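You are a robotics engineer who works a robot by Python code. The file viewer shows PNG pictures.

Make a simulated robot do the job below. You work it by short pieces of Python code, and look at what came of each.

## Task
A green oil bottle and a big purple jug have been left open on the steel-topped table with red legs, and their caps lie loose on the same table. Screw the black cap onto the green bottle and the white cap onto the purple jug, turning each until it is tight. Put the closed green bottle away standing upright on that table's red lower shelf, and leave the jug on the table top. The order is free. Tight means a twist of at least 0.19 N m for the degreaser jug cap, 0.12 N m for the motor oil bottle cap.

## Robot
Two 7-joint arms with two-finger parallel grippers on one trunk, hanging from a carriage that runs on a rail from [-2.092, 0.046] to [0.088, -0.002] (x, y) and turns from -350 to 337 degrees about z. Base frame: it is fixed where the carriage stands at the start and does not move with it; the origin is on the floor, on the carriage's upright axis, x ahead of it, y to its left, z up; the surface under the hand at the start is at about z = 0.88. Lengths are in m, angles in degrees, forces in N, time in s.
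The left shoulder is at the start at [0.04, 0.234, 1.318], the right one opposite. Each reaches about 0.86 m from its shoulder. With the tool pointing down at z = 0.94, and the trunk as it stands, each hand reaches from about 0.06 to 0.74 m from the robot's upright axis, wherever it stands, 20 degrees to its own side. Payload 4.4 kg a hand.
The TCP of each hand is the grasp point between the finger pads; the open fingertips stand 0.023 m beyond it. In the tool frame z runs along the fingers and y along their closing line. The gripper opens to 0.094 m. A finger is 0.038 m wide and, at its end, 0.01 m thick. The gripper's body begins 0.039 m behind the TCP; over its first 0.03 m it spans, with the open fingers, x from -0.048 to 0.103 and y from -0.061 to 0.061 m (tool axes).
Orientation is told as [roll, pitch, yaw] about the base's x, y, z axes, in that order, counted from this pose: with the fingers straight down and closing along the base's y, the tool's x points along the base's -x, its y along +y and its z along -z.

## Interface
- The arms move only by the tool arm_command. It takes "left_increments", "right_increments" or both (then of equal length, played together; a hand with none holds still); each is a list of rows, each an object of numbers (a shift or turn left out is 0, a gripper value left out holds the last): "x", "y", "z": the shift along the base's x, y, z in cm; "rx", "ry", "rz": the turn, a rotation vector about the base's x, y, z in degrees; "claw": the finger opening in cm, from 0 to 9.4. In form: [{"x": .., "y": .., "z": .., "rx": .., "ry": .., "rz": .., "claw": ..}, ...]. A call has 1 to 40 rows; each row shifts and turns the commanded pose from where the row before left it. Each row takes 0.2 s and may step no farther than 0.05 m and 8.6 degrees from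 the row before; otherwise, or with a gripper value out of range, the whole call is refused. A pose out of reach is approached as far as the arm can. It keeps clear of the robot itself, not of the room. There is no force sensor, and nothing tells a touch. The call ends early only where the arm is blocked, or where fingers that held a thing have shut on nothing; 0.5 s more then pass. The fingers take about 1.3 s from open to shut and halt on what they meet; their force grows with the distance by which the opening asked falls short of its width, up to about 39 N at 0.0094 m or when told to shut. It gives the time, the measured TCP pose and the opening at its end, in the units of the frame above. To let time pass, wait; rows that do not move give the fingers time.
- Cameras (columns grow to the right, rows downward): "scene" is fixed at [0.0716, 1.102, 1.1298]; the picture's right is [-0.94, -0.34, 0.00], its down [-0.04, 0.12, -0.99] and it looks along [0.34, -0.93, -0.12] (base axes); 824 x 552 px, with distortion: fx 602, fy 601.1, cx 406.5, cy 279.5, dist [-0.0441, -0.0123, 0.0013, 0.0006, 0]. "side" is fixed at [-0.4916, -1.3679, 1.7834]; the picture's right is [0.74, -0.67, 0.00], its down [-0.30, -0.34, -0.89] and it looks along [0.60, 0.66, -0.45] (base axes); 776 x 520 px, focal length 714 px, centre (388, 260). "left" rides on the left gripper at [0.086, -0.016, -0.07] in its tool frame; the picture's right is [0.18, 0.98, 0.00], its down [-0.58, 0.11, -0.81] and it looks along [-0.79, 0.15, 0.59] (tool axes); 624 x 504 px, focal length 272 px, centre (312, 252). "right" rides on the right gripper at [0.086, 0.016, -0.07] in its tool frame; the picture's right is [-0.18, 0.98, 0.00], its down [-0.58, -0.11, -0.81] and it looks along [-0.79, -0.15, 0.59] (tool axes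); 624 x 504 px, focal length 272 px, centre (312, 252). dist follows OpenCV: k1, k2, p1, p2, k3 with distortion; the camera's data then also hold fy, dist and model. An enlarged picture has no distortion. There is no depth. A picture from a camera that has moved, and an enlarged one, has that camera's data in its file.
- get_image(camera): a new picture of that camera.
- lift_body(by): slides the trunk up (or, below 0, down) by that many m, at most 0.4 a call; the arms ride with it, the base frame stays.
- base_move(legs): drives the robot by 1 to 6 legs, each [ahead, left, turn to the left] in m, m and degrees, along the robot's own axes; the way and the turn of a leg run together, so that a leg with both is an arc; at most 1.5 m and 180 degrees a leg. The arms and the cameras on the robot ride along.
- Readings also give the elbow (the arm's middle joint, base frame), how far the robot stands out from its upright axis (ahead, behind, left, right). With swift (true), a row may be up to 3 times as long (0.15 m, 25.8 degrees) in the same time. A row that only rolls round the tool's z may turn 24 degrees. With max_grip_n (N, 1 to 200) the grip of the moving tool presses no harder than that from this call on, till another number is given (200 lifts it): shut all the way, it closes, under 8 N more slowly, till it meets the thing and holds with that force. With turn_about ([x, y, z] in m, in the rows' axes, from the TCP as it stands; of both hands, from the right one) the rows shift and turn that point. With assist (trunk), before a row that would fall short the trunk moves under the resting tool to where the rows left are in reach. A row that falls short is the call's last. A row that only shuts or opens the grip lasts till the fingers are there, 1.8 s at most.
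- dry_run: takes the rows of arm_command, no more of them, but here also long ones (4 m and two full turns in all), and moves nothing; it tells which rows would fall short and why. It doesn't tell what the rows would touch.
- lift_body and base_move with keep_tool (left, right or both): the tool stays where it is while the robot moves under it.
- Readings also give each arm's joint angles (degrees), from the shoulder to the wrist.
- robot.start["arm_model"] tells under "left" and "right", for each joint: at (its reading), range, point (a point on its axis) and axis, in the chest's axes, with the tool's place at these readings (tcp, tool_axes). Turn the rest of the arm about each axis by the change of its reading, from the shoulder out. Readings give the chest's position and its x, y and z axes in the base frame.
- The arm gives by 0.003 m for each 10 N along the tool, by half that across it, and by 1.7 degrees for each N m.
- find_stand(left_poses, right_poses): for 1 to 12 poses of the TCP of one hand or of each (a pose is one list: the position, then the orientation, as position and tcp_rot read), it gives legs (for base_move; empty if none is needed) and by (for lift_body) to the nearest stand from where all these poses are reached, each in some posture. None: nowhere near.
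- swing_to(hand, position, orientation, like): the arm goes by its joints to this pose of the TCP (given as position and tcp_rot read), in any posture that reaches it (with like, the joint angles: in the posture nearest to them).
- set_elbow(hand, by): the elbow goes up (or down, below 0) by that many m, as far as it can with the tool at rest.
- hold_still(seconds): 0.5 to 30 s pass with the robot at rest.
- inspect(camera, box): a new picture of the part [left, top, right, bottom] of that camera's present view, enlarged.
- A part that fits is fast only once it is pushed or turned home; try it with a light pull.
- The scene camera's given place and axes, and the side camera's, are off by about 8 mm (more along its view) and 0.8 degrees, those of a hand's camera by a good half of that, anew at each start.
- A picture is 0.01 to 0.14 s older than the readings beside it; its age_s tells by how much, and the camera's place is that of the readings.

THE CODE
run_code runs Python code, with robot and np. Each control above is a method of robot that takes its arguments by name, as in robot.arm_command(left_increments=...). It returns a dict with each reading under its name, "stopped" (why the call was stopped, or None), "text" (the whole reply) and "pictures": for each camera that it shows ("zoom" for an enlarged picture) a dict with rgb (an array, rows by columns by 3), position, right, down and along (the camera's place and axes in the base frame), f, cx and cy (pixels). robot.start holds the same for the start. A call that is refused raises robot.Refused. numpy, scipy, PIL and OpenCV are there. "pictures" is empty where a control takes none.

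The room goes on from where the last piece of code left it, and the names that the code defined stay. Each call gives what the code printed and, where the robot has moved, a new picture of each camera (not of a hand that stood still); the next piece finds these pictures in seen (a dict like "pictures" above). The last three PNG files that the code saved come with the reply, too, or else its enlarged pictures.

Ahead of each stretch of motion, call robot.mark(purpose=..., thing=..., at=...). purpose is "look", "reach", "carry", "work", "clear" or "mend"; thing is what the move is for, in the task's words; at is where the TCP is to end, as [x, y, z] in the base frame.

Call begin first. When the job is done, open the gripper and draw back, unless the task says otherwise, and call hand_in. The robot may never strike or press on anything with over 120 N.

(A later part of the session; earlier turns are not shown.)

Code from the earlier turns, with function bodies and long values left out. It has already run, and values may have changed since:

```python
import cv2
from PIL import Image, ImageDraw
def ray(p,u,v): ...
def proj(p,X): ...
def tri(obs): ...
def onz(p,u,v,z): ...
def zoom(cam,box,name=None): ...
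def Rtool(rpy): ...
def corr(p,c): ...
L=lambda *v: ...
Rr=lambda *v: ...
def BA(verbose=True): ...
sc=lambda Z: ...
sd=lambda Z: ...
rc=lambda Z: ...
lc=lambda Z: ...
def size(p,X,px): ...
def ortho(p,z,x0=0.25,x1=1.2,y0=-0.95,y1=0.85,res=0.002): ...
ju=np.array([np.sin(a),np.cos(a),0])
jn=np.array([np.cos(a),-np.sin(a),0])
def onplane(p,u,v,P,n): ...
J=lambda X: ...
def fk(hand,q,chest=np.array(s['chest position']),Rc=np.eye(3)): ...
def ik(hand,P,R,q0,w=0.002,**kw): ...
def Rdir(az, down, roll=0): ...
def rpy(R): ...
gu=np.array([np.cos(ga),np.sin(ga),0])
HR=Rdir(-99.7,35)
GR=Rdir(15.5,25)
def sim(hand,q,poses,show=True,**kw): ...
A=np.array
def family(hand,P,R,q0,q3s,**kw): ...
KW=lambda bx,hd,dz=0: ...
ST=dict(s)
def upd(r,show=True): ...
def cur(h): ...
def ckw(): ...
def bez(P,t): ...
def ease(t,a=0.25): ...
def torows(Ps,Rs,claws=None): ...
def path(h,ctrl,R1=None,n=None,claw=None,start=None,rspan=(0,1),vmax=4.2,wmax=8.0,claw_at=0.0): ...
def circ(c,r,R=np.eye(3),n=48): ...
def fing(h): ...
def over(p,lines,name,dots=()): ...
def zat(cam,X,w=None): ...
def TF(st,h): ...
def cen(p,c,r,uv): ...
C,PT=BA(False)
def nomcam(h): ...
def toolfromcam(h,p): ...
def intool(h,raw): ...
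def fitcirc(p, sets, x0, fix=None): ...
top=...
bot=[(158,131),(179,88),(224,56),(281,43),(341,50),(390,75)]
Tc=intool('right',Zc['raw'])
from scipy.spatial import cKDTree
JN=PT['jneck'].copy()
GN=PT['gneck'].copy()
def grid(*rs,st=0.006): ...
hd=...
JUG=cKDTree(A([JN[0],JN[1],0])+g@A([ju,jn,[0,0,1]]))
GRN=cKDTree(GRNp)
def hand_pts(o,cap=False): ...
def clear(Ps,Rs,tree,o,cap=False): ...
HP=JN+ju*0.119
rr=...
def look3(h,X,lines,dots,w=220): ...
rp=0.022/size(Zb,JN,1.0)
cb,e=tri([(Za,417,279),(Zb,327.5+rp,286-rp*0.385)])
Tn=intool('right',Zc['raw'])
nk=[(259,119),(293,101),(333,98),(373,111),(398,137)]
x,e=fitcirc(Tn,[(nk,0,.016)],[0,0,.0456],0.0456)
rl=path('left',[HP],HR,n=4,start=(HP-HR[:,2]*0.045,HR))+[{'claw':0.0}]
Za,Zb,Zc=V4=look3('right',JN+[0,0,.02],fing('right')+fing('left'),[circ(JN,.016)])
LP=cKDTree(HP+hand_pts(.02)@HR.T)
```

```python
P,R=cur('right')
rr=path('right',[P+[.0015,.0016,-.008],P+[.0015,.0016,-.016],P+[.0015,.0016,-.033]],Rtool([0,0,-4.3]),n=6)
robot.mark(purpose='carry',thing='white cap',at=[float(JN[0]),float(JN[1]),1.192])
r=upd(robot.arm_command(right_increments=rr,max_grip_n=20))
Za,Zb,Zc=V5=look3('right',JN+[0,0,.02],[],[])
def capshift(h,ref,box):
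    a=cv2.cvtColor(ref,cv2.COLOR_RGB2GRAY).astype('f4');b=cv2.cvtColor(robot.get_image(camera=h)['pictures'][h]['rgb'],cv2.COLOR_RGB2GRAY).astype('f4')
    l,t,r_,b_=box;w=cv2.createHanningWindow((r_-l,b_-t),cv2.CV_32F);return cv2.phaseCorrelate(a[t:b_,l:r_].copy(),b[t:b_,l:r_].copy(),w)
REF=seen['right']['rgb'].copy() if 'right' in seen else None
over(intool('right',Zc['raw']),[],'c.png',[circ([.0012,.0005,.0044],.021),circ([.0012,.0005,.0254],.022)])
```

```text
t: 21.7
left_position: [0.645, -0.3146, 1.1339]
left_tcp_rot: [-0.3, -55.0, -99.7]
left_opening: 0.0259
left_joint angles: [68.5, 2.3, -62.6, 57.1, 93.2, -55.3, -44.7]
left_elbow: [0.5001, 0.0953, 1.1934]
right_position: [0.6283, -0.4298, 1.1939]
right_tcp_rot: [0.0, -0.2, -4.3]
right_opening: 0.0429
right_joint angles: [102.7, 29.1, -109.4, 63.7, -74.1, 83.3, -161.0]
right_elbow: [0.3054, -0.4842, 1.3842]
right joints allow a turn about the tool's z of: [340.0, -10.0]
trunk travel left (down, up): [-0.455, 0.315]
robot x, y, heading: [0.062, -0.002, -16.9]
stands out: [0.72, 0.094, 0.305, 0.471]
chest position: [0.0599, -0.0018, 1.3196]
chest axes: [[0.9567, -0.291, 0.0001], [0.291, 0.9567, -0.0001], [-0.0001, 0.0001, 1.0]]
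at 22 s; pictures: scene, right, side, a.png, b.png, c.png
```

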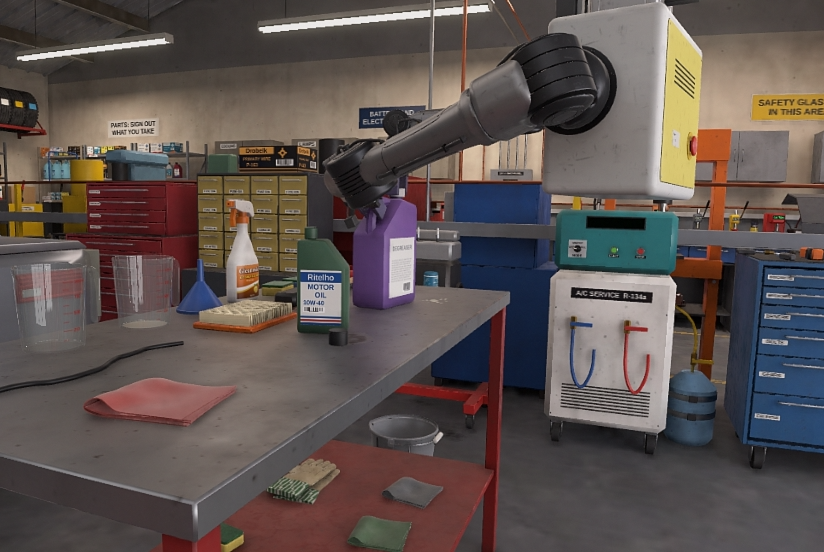

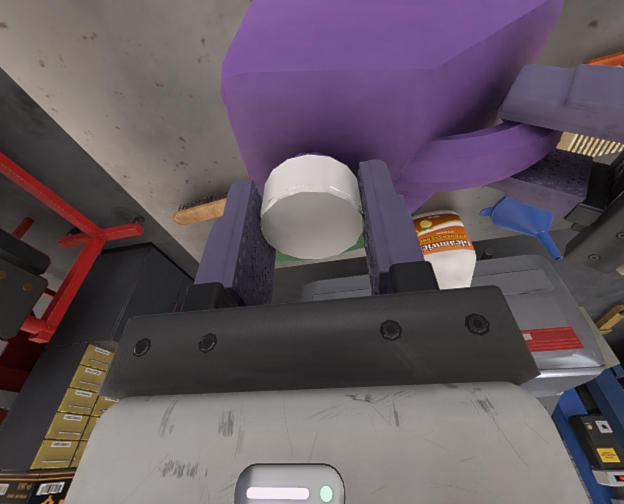

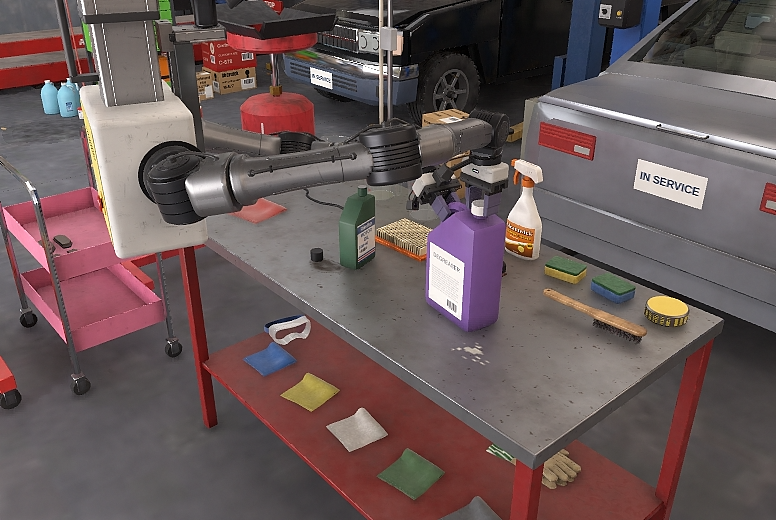

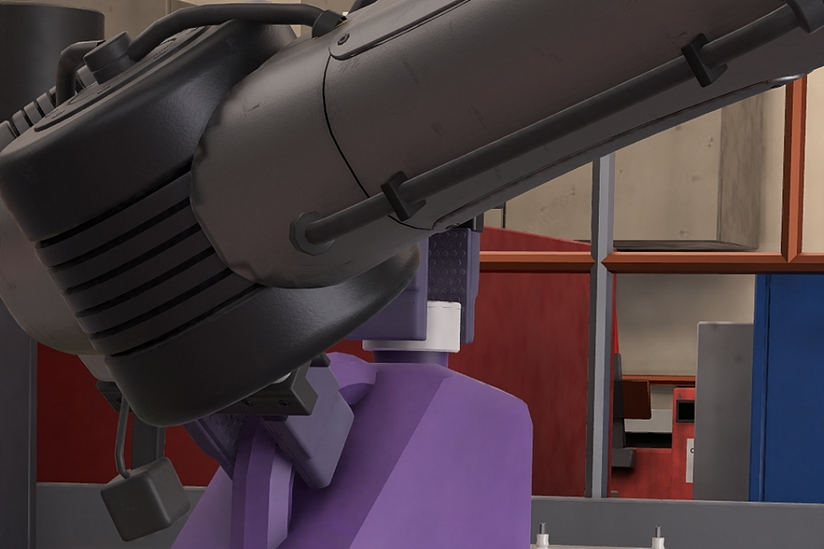

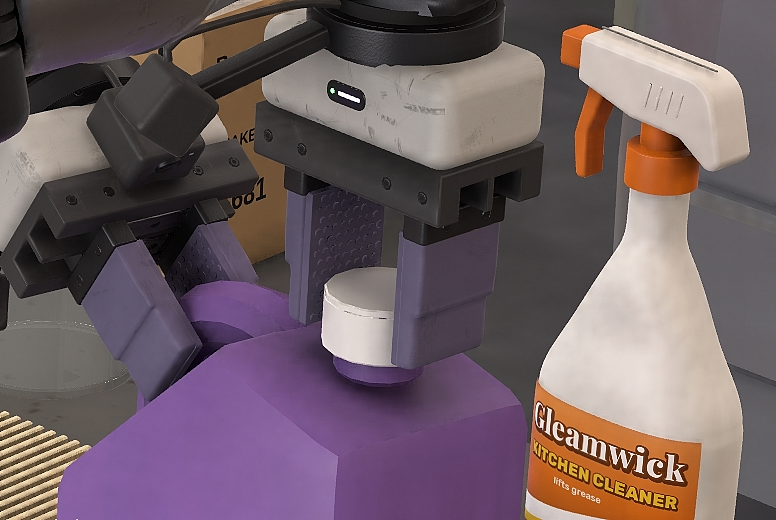

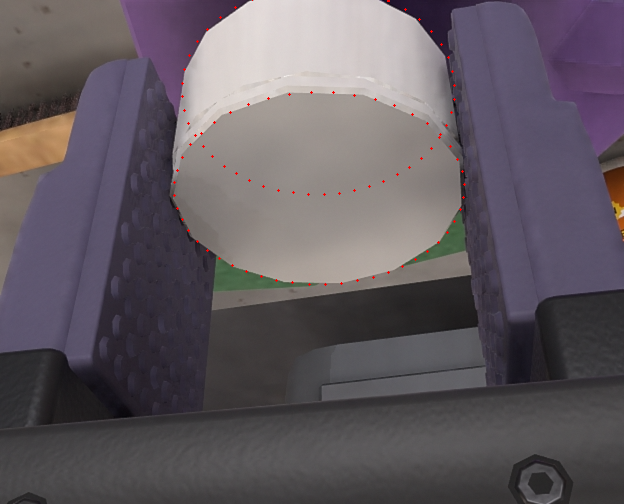

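```python
robot.mark(purpose='work',thing='white cap (screw it onto the purple jug)',at=[float(JN[0]),float(JN[1]),1.189])
rr=[{'z':-0.1,'rz':-3},{'z':-0.05,'rz':-8}]+[{'z':-0.013,'rz':-17}]*13+[{'rz':-8}]
try:
    r=upd(robot.arm_command(right_increments=rr,max_grip_n=14))
except robot.Refused as e:
    print('refused',e)
def lookcap(h,X,dots):
    Za=zat('scene',X);Zb=zat('side',X);Zc=zoom(h,[212,125,412,287] if h=='right' else [212,135,412,297])
    Image.fromarray(Za['rgb']).save('a.png');Image.fromarray(Zb['rgb']).save('b.png');over(intool(h,Zc),[],'c.png',dots);return Za,Zb,Zc
wd=[circ([.0012,.0005,.0044],.021)]
V6=lookcap('right',JN+[0,0,.02],[A([onz(Tc,u,v,.0044) for u,v in top])])
```

```text
t: 25.4
left_position: [0.645, -0.3146, 1.1339]
left_tcp_rot: [-0.3, -55.0, -99.7]
left_opening: 0.0259
left_joint angles: [68.7, 2.2, -62.6, 57.1, 93.2, -55.4, -44.6]
left_elbow: [0.5028, 0.0954, 1.1923]
right_position: [0.6243, -0.4293, 1.1907]
right_tcp_rot: [0.1, -0.1, 116.0]
right_opening: 0.0429
right_joint angles: [110.3, 25.8, -126.2, 64.1, -60.8, 75.4, 75.8]
right_elbow: [0.308, -0.4667, 1.4241]
right joints allow a turn about the tool's z of: [100.0, -250.0]
trunk travel left (down, up): [-0.455, 0.315]
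robot x, y, heading: [0.0621, -0.002, -16.9]
stands out: [0.735, 0.094, 0.305, 0.458]
chest position: [0.0608, -0.0007, 1.3174]
chest axes: [[0.9568, -0.2909, -0.0003], [0.2909, 0.9568, 0.0], [0.0003, -0.0001, 1.0]]
at 25 s; pictures: scene, right, side, a.png, b.png, c.png
```

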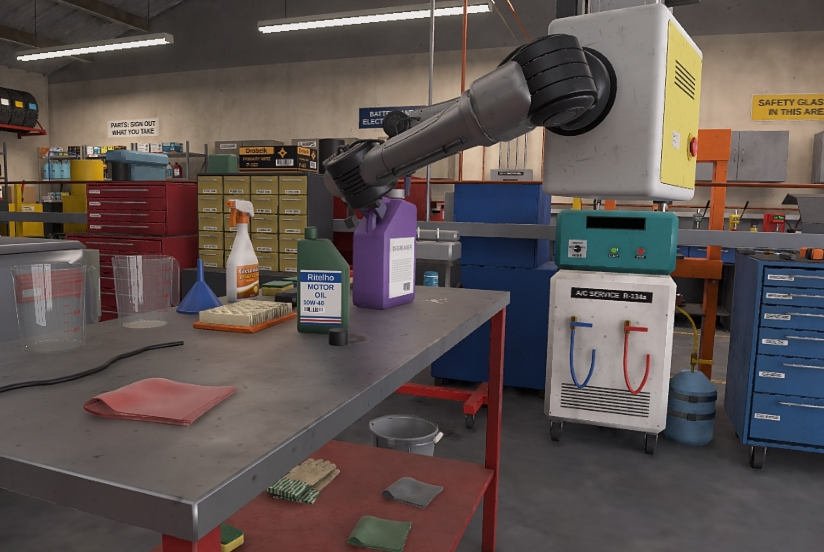

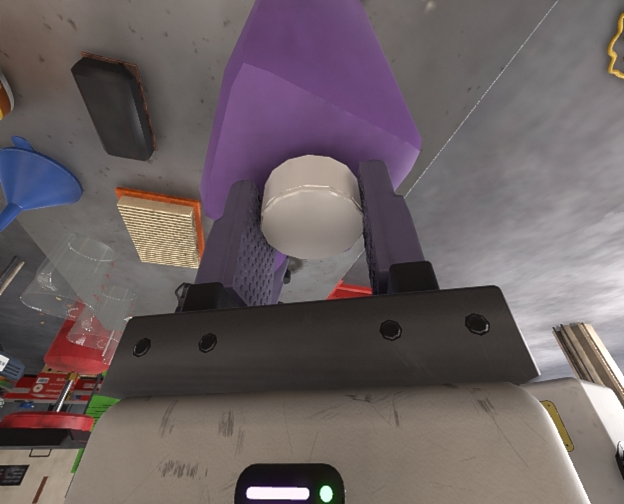

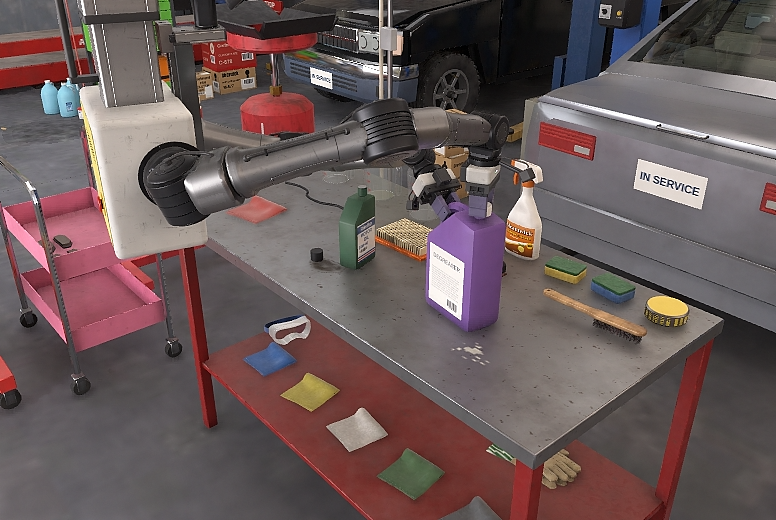

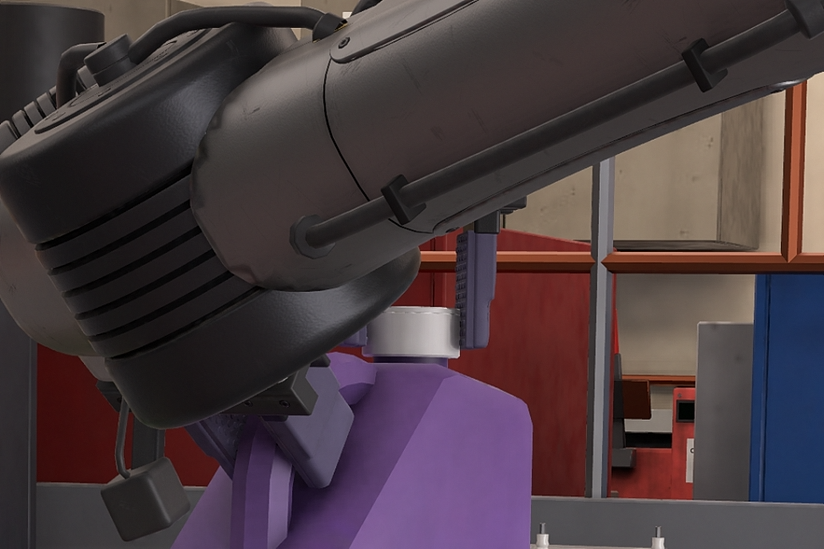

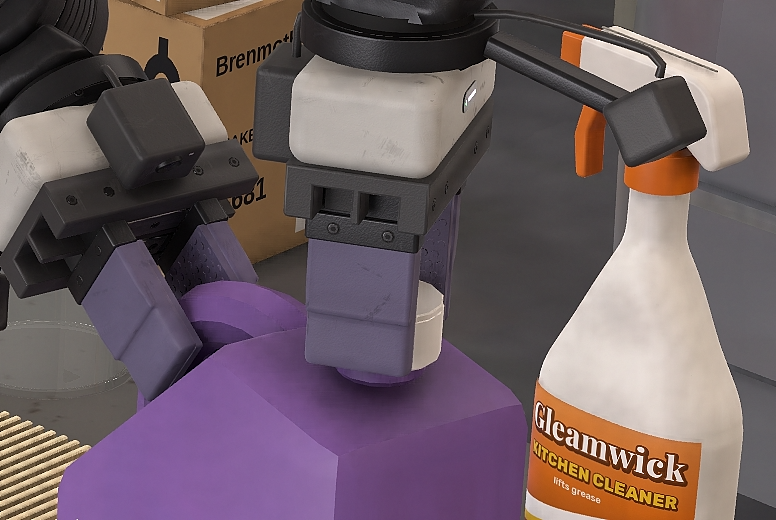

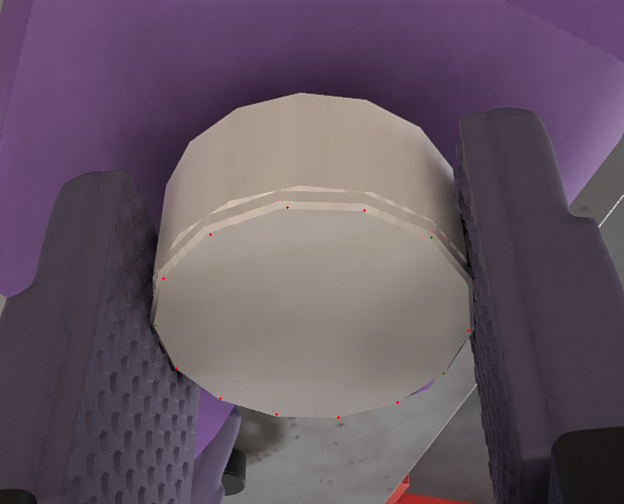

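```python
rr=[{'z':-0.015,'rz':-6}]+[{'z':-0.015,'rz':-12}]*6+[{'z':-0.01,'rz':-7},{'rz':-3}]
r=upd(robot.arm_command(right_increments=rr))
wv=[A([onz(Tc,u,v,.0044) for u,v in top]),A([onz(Tc,u,v,.0254) for u,v in bot])]
V7=lookcap('right',JN+[0,0,.02],wv)
```

```text
t: 27.7
left_position: [0.6452, -0.3147, 1.1338]
left_tcp_rot: [-0.2, -55.0, -99.8]
left_opening: 0.0259
left_joint angles: [68.6, 2.3, -62.6, 57.2, 93.2, -55.3, -44.6]
left_elbow: [0.5028, 0.0954, 1.1923]
right_position: [0.6264, -0.4295, 1.1876]
right_tcp_rot: [0.0, 0.0, 27.9]
right_opening: 0.0434
right_joint angles: [110.7, 25.0, -128.1, 63.6, -59.3, 74.5, 163.0]
right_elbow: [0.3094, -0.4656, 1.4241]
right joints allow a turn about the tool's z of: [10.0, -340.0]
trunk travel left (down, up): [-0.455, 0.315]
robot x, y, heading: [0.0621, -0.002, -16.9]
stands out: [0.72, 0.094, 0.305, 0.454]
chest position: [0.0611, -0.0008, 1.3177]
chest axes: [[0.9567, -0.291, 0.0001], [0.291, 0.9567, 0.0], [-0.0001, 0.0, 1.0]]
at 28 s; pictures: scene, right, side, a.png, b.png, c.png
```

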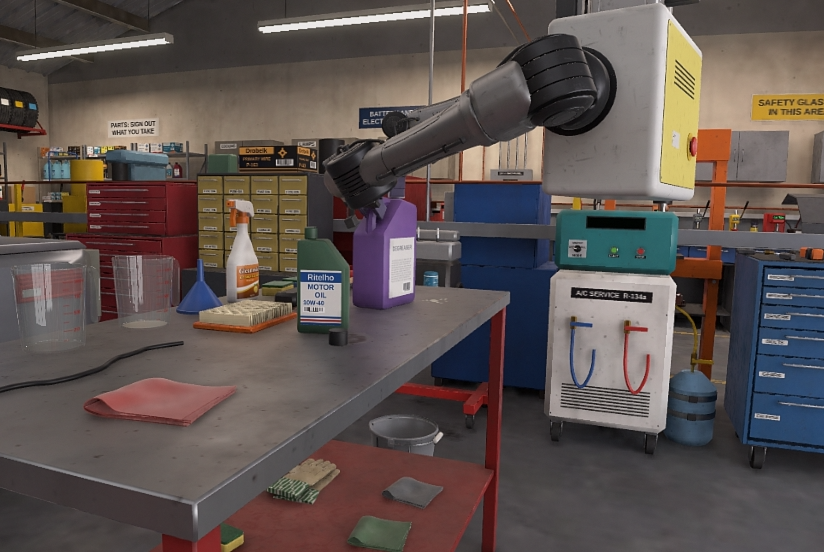

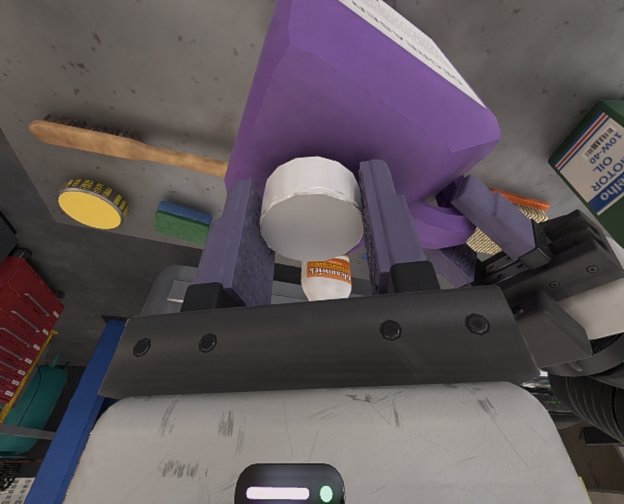

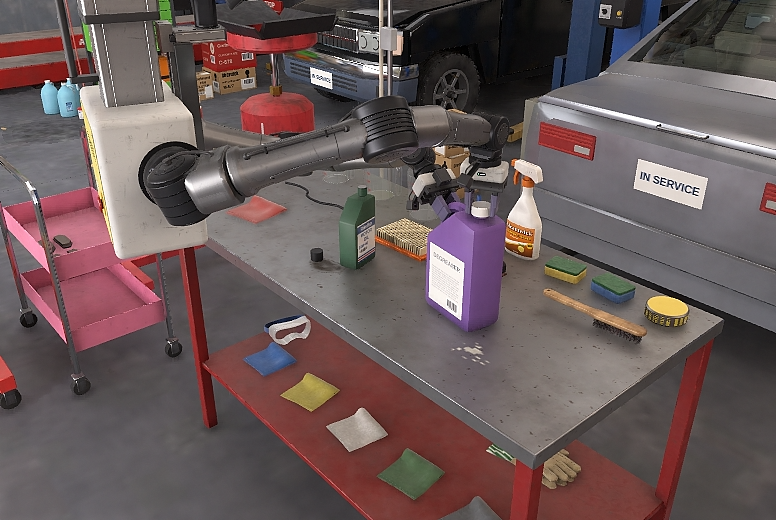

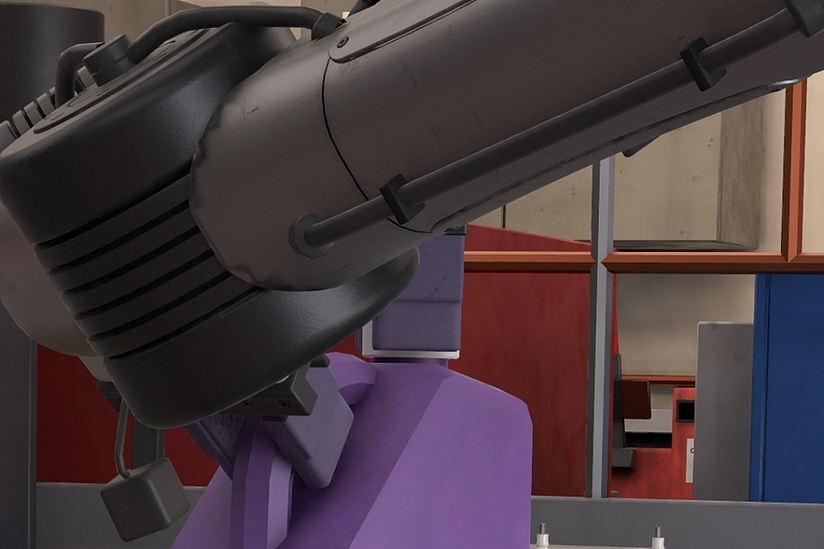

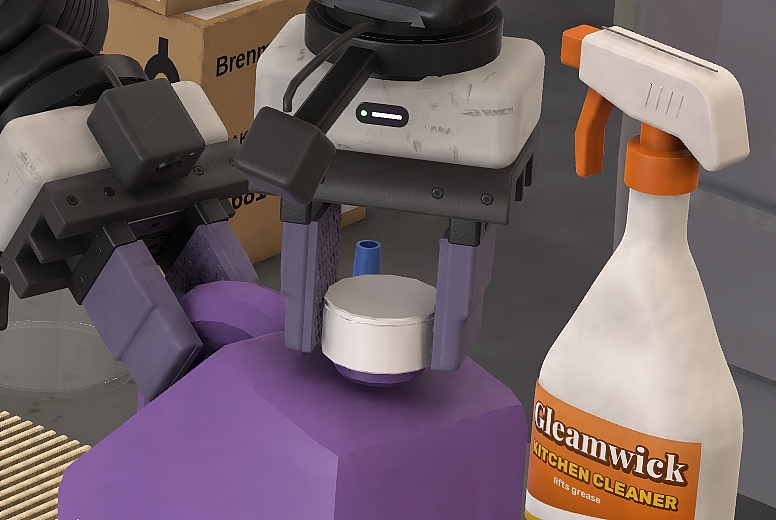

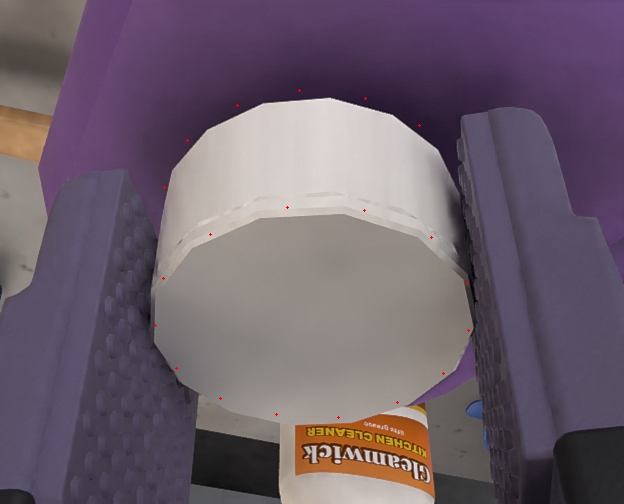

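```python
rr=[{'claw':0.0},{'rz':-1},{'rz':-3.5},{'rz':-3.5}]
print(robot.dry_run(right_increments=rr)['text'])
r=upd(robot.arm_command(right_increments=rr,max_grip_n=28))
V8=lookcap('right',JN+[0,0,.02],wv)
def sbs(ims,box,k,name):
    Image.fromarray(np.hstack([cv2.resize(i[box[1]:box[3],box[0]:box[2]],None,fx=k,fy=k,interpolation=cv2.INTER_CUBIC) for i in ims])).save(name)
sbs([V7[1]['rgb'],V8[1]['rgb']],(300,250,460,400),4,'b.png')
```

```text
every row is in reach
t: 29.3
left_position: [0.6452, -0.3147, 1.1338]
left_tcp_rot: [-0.2, -55.0, -99.8]
left_opening: 0.0259
left_joint angles: [68.6, 2.3, -62.6, 57.2, 93.2, -55.3, -44.6]
left_elbow: [0.5028, 0.0954, 1.1923]
right_position: [0.6266, -0.4297, 1.1876]
right_tcp_rot: [0.0, 0.1, 19.9]
right_opening: 0.0419
right_joint angles: [111.0, 24.7, -129.0, 63.5, -58.5, 74.0, 170.9]
right_elbow: [0.3084, -0.4627, 1.4263]
right joints allow a turn about the tool's z of: [0.0, -340.0]
trunk travel left (down, up): [-0.455, 0.315]
robot x, y, heading: [0.0621, -0.002, -16.9]
stands out: [0.72, 0.094, 0.305, 0.452]
chest position: [0.0611, -0.0008, 1.3177]
chest axes: [[0.9567, -0.291, 0.0], [0.291, 0.9567, 0.0], [0.0, 0.0, 1.0]]
at 29 s; pictures: scene, right, side, a.png, c.png, b.png
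```

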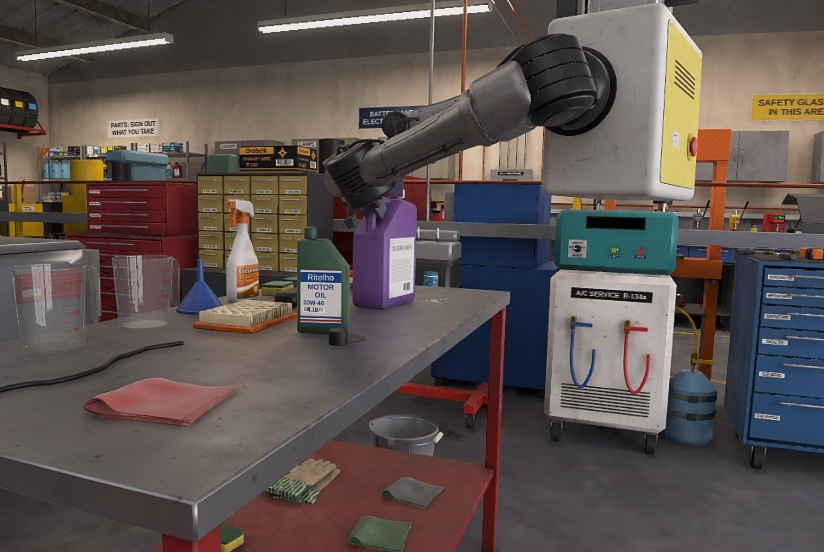

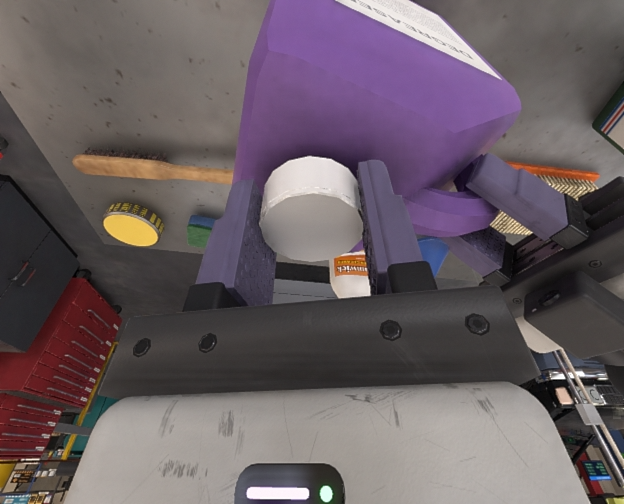

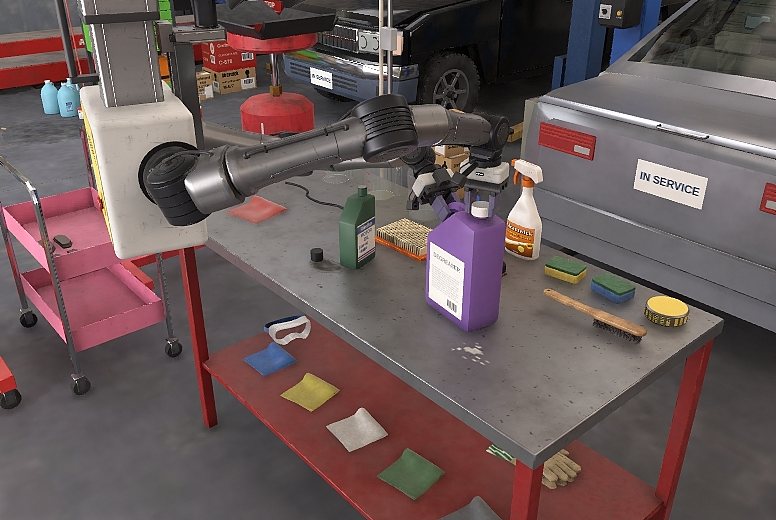

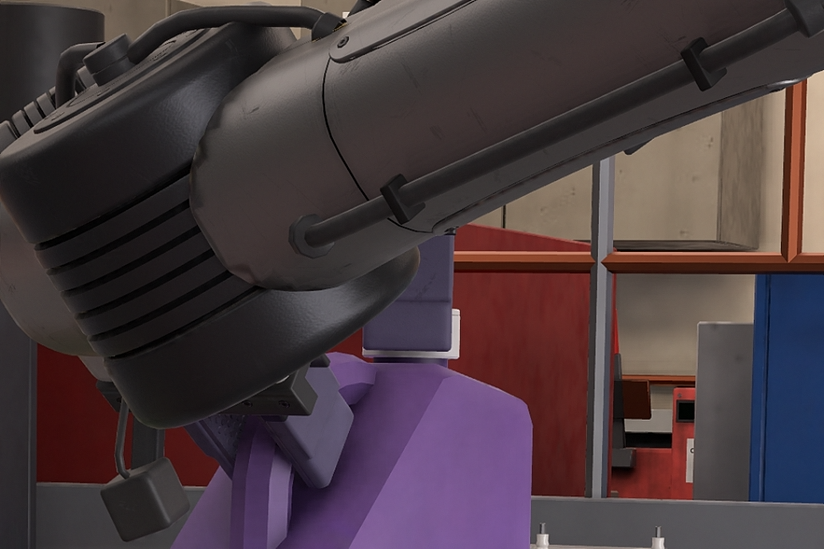

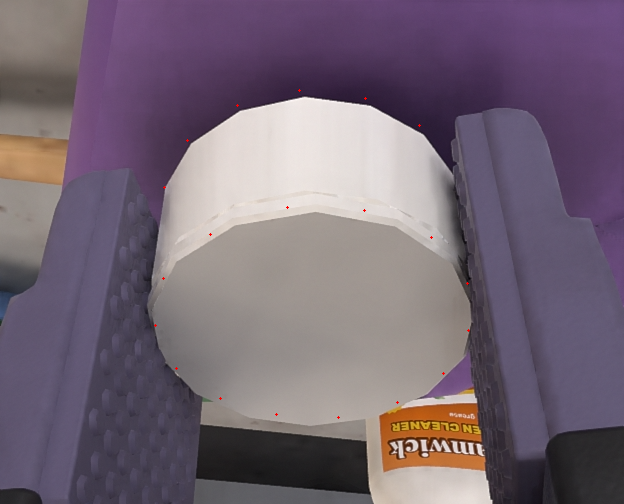

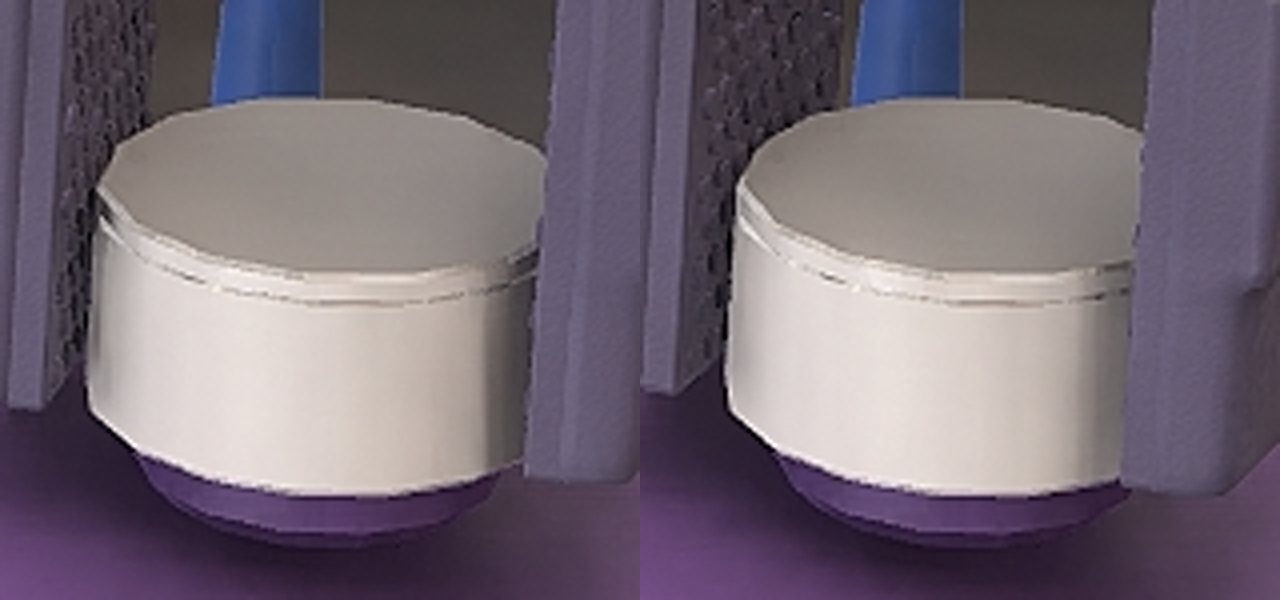

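```python
robot.mark(purpose='work',thing='white cap (light pull to check it)',at=[float(JN[0]),float(JN[1]),1.191])
r=upd(robot.arm_command(right_increments=[{'z':0.1},{'z':0.15},{'z':0.15}],max_grip_n=8))
V9=lookcap('right',JN+[0,0,.02],wv)
sbs([V8[1]['rgb'],V9[1]['rgb']],(300,250,460,400),4,'b.png')
```

```text
t: 30.0
left_position: [0.6452, -0.3147, 1.1338]
left_tcp_rot: [-0.2, -55.0, -99.8]
left_opening: 0.0259
left_joint angles: [68.7, 2.2, -62.6, 57.1, 93.2, -55.3, -44.7]
left_elbow: [0.5028, 0.0954, 1.1923]
right_position: [0.6265, -0.4297, 1.1877]
right_tcp_rot: [0.0, 0.1, 19.4]
right_opening: 0.0422
right_joint angles: [111.1, 24.7, -129.1, 63.6, -58.5, 74.0, 171.3]
right_elbow: [0.3084, -0.4627, 1.4263]
right joints allow a turn about the tool's z of: [0.0, -340.0]
trunk travel left (down, up): [-0.455, 0.315]
robot x, y, heading: [0.0621, -0.002, -16.9]
stands out: [0.72, 0.094, 0.305, 0.452]
chest position: [0.0611, -0.0006, 1.3175]
chest axes: [[0.9568, -0.2909, -0.0001], [0.2909, 0.9568, 0.0002], [0.0, -0.0002, 1.0]]
at 30 s; pictures: scene, side, a.png, c.png, b.png
```

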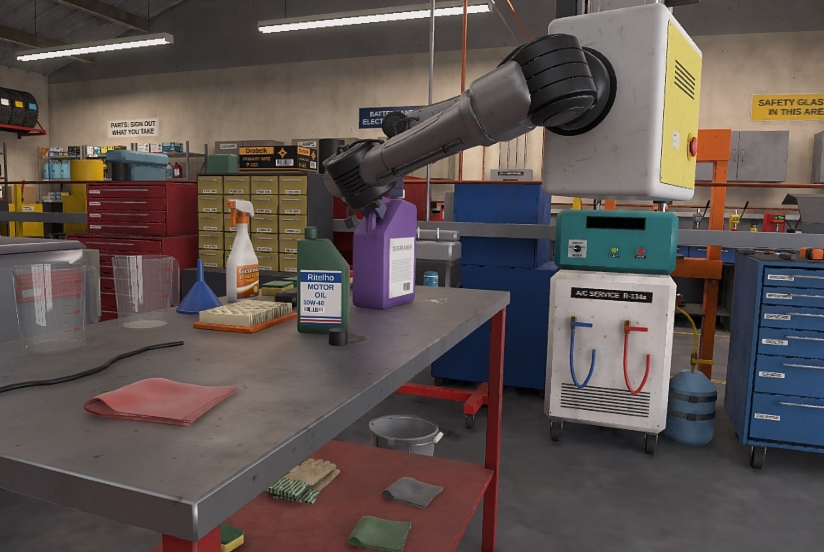

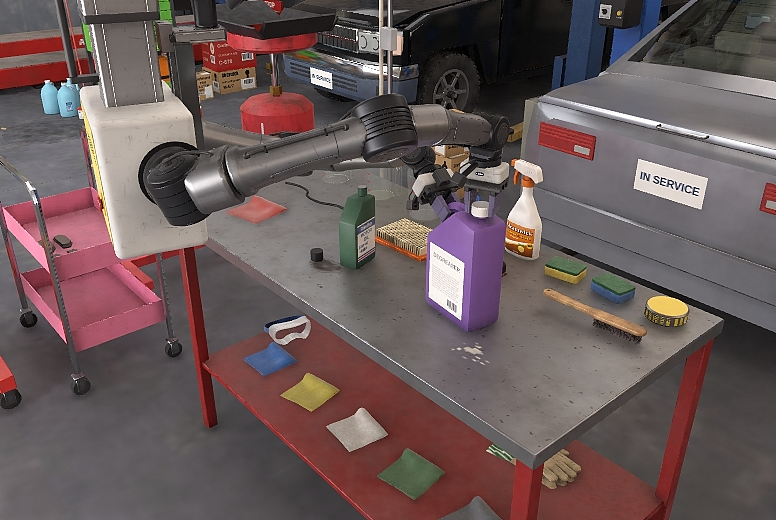

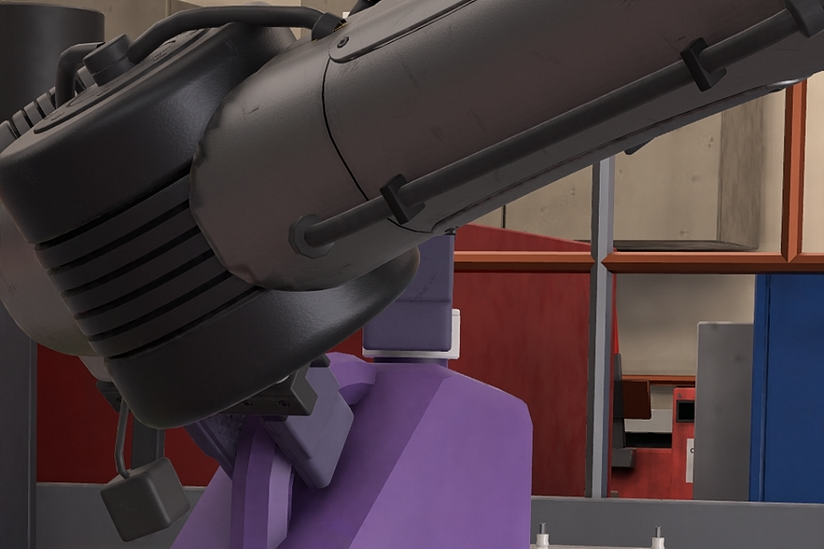

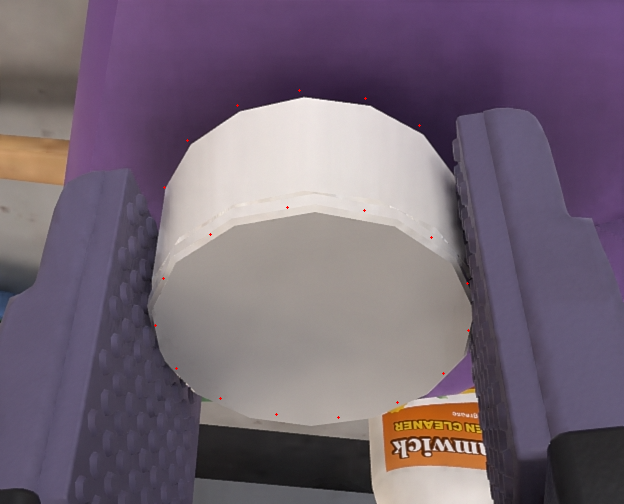

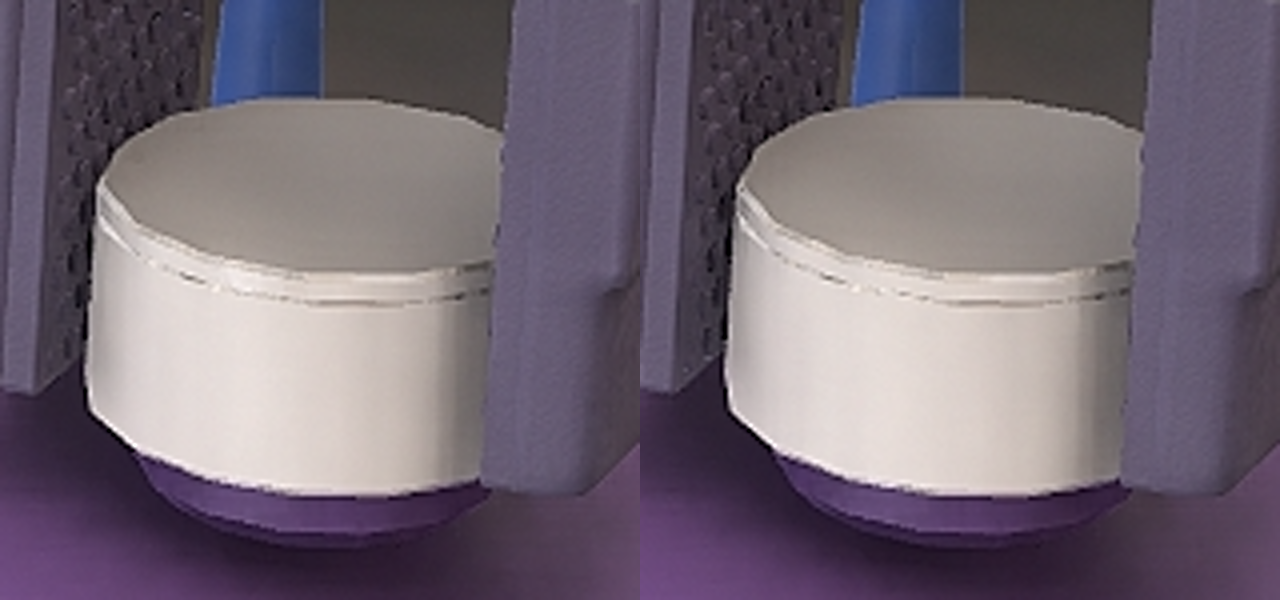

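```python
BC=PT['bcap'].copy();GP=GN-gu*0.052;GP[2]=0.996
def arm_pts(h,q,o=0.09,**kw):
    P,R,pts,_=fk(h,q,**kw);return P+hand_pts(o)@R.T,np.linspace(pts[3],pts[5],12),np.linspace(pts[1],pts[3],12)
def track(h,q,Ps,Rs,**kw):
    out=[]
    for P,R in zip(Ps,Rs):
        q,e=ik(h,P,R,q,**kw);out.append(q)
        if e>0.1:print('ik err',e)
    return A(out)
P,R=cur('left')
rl=path('left',[P-R[:,2]*0.13,[0.56,-0.02,1.25],[0.535,0.14,1.2],[BC[0]-0.001,BC[1]+0.004,0.965]],Rtool([0,0,15]),rspan=(0.1,0.85),claw=6.0,wmax=8.4);PsL,RsL=path.last
print(len(rl),'jug',clear(PsL,RsL,JUG,.06),'grn',clear(PsL,RsL,GRN,.06))
qL=track('left',A(ST['left_joint angles']),PsL,RsL,**ckw());print(qL[::3].round(0))
print('forearm',[round(GRN.query(arm_pts('left',q,**ckw())[1])[0].min()-.05,3) for q in qL])
P,R=cur('right')
rr=path('right',[P+[0,0,.09],[0.56,-0.43,1.30],[0.46,-0.38,1.25]],Rdir(35,70),rspan=(0.25,1),claw=9.0,claw_at=0.25);PsR,RsR=path.last
print(len(rr),clear(PsR,RsR,JUG,.06))
qR=track('right',A(ST['right_joint angles']),PsR,RsR,**ckw());print(qR[-1].round(0))
STG=A([0.47,-0.09,1.04])
qS,e=ik('right',STG,GR,A([50,25,-85,115,-10,-70,70.]),**ckw());print(qS.round(0),e,fk('right',qS,**ckw())[2][[3,5]])
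qN,e=ik('left',A([GN[0],GN[1],1.145]),Rtool([0,0,90]),A([69,33,-65,93,72,-103,159.]),**ckw());print(qN.round(0),e)
LN=cKDTree(np.concatenate(arm_pts('left',qN,.035,**ckw())[:1]));LB=cKDTree(arm_pts('left',qL[-1],.06,**ckw())[0])
for t in np.linspace(0,1,11):
    q=qR[-1]*(1-t)+qS*t;hp_,fa,ua=arm_pts('right',q,**ckw())
    print(fk('right',q,**ckw())[0],*[round(T.query(hp_)[0].min(),3) for T in (JUG,GRN,LN,LB)],round(JUG.query(fa)[0].min()-.06,3),round(hp_[:,2].min(),3))
```

```text
27 jug [0.005 0.006 0.013 0.018 0.022 0.037 0.056 0.082 0.11  0.138 0.162 0.186
 0.209 0.231 0.251 0.27  0.289 0.306 0.321 0.331 0.331 0.329 0.327 0.324
 0.322 0.32  0.319 0.318] grn [0.128 0.126 0.122 0.115 0.106 0.098 0.092 0.08  0.067 0.063 0.079 0.101
 0.083 0.078 0.077 0.075 0.08  0.079 0.063 0.047 0.042 0.032 0.028 0.026
 0.024 0.022 0.021 0.02 ]
[[ 69.   2. -63.  57.  93. -55. -45.]
 [ 69.   5. -62.  61.  93. -56. -43.]
 [ 70.  15. -64.  76.  89. -57. -24.]
 [ 72.  27. -65.  96.  78. -63.  12.]
 [ 74.  38. -65. 111.  75. -75.  42.]
 [ 73.  47. -66. 121.  76. -86.  64.]
 [ 69.  54. -69. 125.  76. -91.  83.]
 [ 61.  54. -74. 120.  71. -91.  93.]
 [ 57.  51. -77. 114.  66. -86.  94.]
 [ 55.  50. -78. 112.  64. -85.  93.]]
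forearm [np.float64(0.082), np.float64(0.082), np.float64(0.083), np.float64(0.083), np.float64(0.085), np.float64(0.09), np.float64(0.101), np.float64(0.115), np.float64(0.132), np.float64(0.149), np.float64(0.166), np.float64(0.182), np.float64(0.195), np.float64(0.206), np.float64(0.213), np.float64(0.216), np.float64(0.212), np.float64(0.202), np.float64(0.186), np.float64(0.166), np.float64(0.143), np.float64(0.12), np.float64(0.101), np.float64(0.085), np.float64(0.073), np.float64(0.065), np.float64(0.06), np.float64(0.059)]
8 [0.003 0.005 0.024 0.057 0.074 0.084 0.096 0.102 0.105]
[ 143.   45. -147.  115.  -59.   46.  172.]
[ 48.  26. -87. 125. -10. -70.  70.] 8.537154528200808e-05 [[ 0.24   -0.443   1.0829]
 [ 0.3285 -0.1292  1.1085]]
[  71.   33.  -64.   93.   75. -106.  161.] 4.918260205894714e-05
[ 0.46 -0.38  1.25] 0.098 0.373 0.261 0.365 0.232 1.222
[ 0.479  -0.3159  1.2193] 0.074 0.312 0.21 0.3 0.191 1.186
[ 0.4904 -0.2547  1.1955] 0.084 0.261 0.159 0.241 0.158 1.15
[ 0.4968 -0.2     1.1784] 0.106 0.212 0.105 0.19 0.138 1.11
[ 0.5006 -0.1546  1.1663] 0.12 0.169 0.068 0.147 0.138 1.08
[ 0.5033 -0.1202  1.1562] 0.135 0.138 0.054 0.113 0.15 1.057
[ 0.5053 -0.0972  1.1446] 0.146 0.118 0.056 0.087 0.166 1.037
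[ 0.5054 -0.0848  1.1283] 0.158 0.105 0.07 0.068 0.184 1.017
[ 0.5015 -0.0811  1.1054] 0.168 0.1 0.094 0.054 0.203 0.996
[ 0.4905 -0.0837  1.0755] 0.171 0.097 0.128 0.052 0.224 0.973
[ 0.47 -0.09  1.04] 0.171 0.098 0.156 0.056 0.246 0.953
at 30 s; pictures: none, as the robot has not moved
```

```python
P,R=cur('right')
rr=path('right',[P+[0,0,.09],[0.56,-0.43,1.30],[0.46,-0.37,1.25]],Rdir(62,70),rspan=(0.1,1),claw=9.0,claw_at=0.25,n=11);PsR,RsR=path.last
qR=track('right',A(ST['right_joint angles']),PsR,RsR,**ckw());print(qR[-1].round(0),qR[:,6].round(0))
rr2=rr+[{'x':0}]*(len(rl)-len(rr))
d=robot.dry_run(left_increments=rl,right_increments=rr2);print(d['text'])
if d['text'].startswith('every'):
    robot.mark(purpose='clear',thing='purple jug and its white cap',at=[0.46,-0.37,1.25])
    r=upd(robot.arm_command(left_increments=[{'claw':6.0}],right_increments=[{'claw':5.8}]),False);print(r['stopped'],r['left_opening'],r['right_opening'],r['right_position'],r['right_tcp_rot'])
    if r['left_opening']>0.05 and r['right_opening']>0.052:
        robot.mark(purpose='reach',thing='black cap',at=[float(BC[0]),float(BC[1]),0.908])
        r=upd(robot.arm_command(left_increments=rl,right_increments=rr2))
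        ST5=dict(ST);V10=look3('left',BC+[0,0,.005],fing('left'),[circ(BC,.017),circ(BC-[0,0,.025],.0177)],160)
```

```text
[ 124.   54. -121.  111.  -62.   64.  148.] [172. 171. 170. 168. 164. 162. 159. 157. 154. 151. 149. 148.]
every row is in reach
None 0.06 0.058 [0.6268, -0.4305, 1.1938] [0.0, 0.2, 20.0]
t: 36.7
left_position: [0.5504, 0.0915, 0.9659]
left_tcp_rot: [0.4, 0.0, 14.9]
left_opening: 0.06
left_joint angles: [58.3, 50.0, -81.7, 112.1, 65.1, -83.0, 94.1]
left_elbow: [0.4594, 0.4006, 1.1855]
right_position: [0.4594, -0.3704, 1.2557]
right_tcp_rot: [-0.2, -19.8, 62.6]
right_opening: 0.0905
right_joint angles: [124.6, 53.8, -120.4, 110.6, -61.7, 64.9, 147.9]
right_elbow: [0.1443, -0.5709, 1.4432]
left joints allow a turn about the tool's z of: [270.0, -80.0]
right joints allow a turn about the tool's z of: [30.0, -320.0]
trunk travel left (down, up): [-0.455, 0.315]
robot x, y, heading: [0.062, -0.002, -16.9]
stands out: [0.551, 0.094, 0.573, 0.601]
chest position: [0.0597, -0.0006, 1.3172]
chest axes: [[0.9567, -0.291, 0.0], [0.291, 0.9567, 0.0], [0.0, 0.0, 1.0]]
at 37 s; pictures: scene, right, left, side, a.png, b.png, c.png
```

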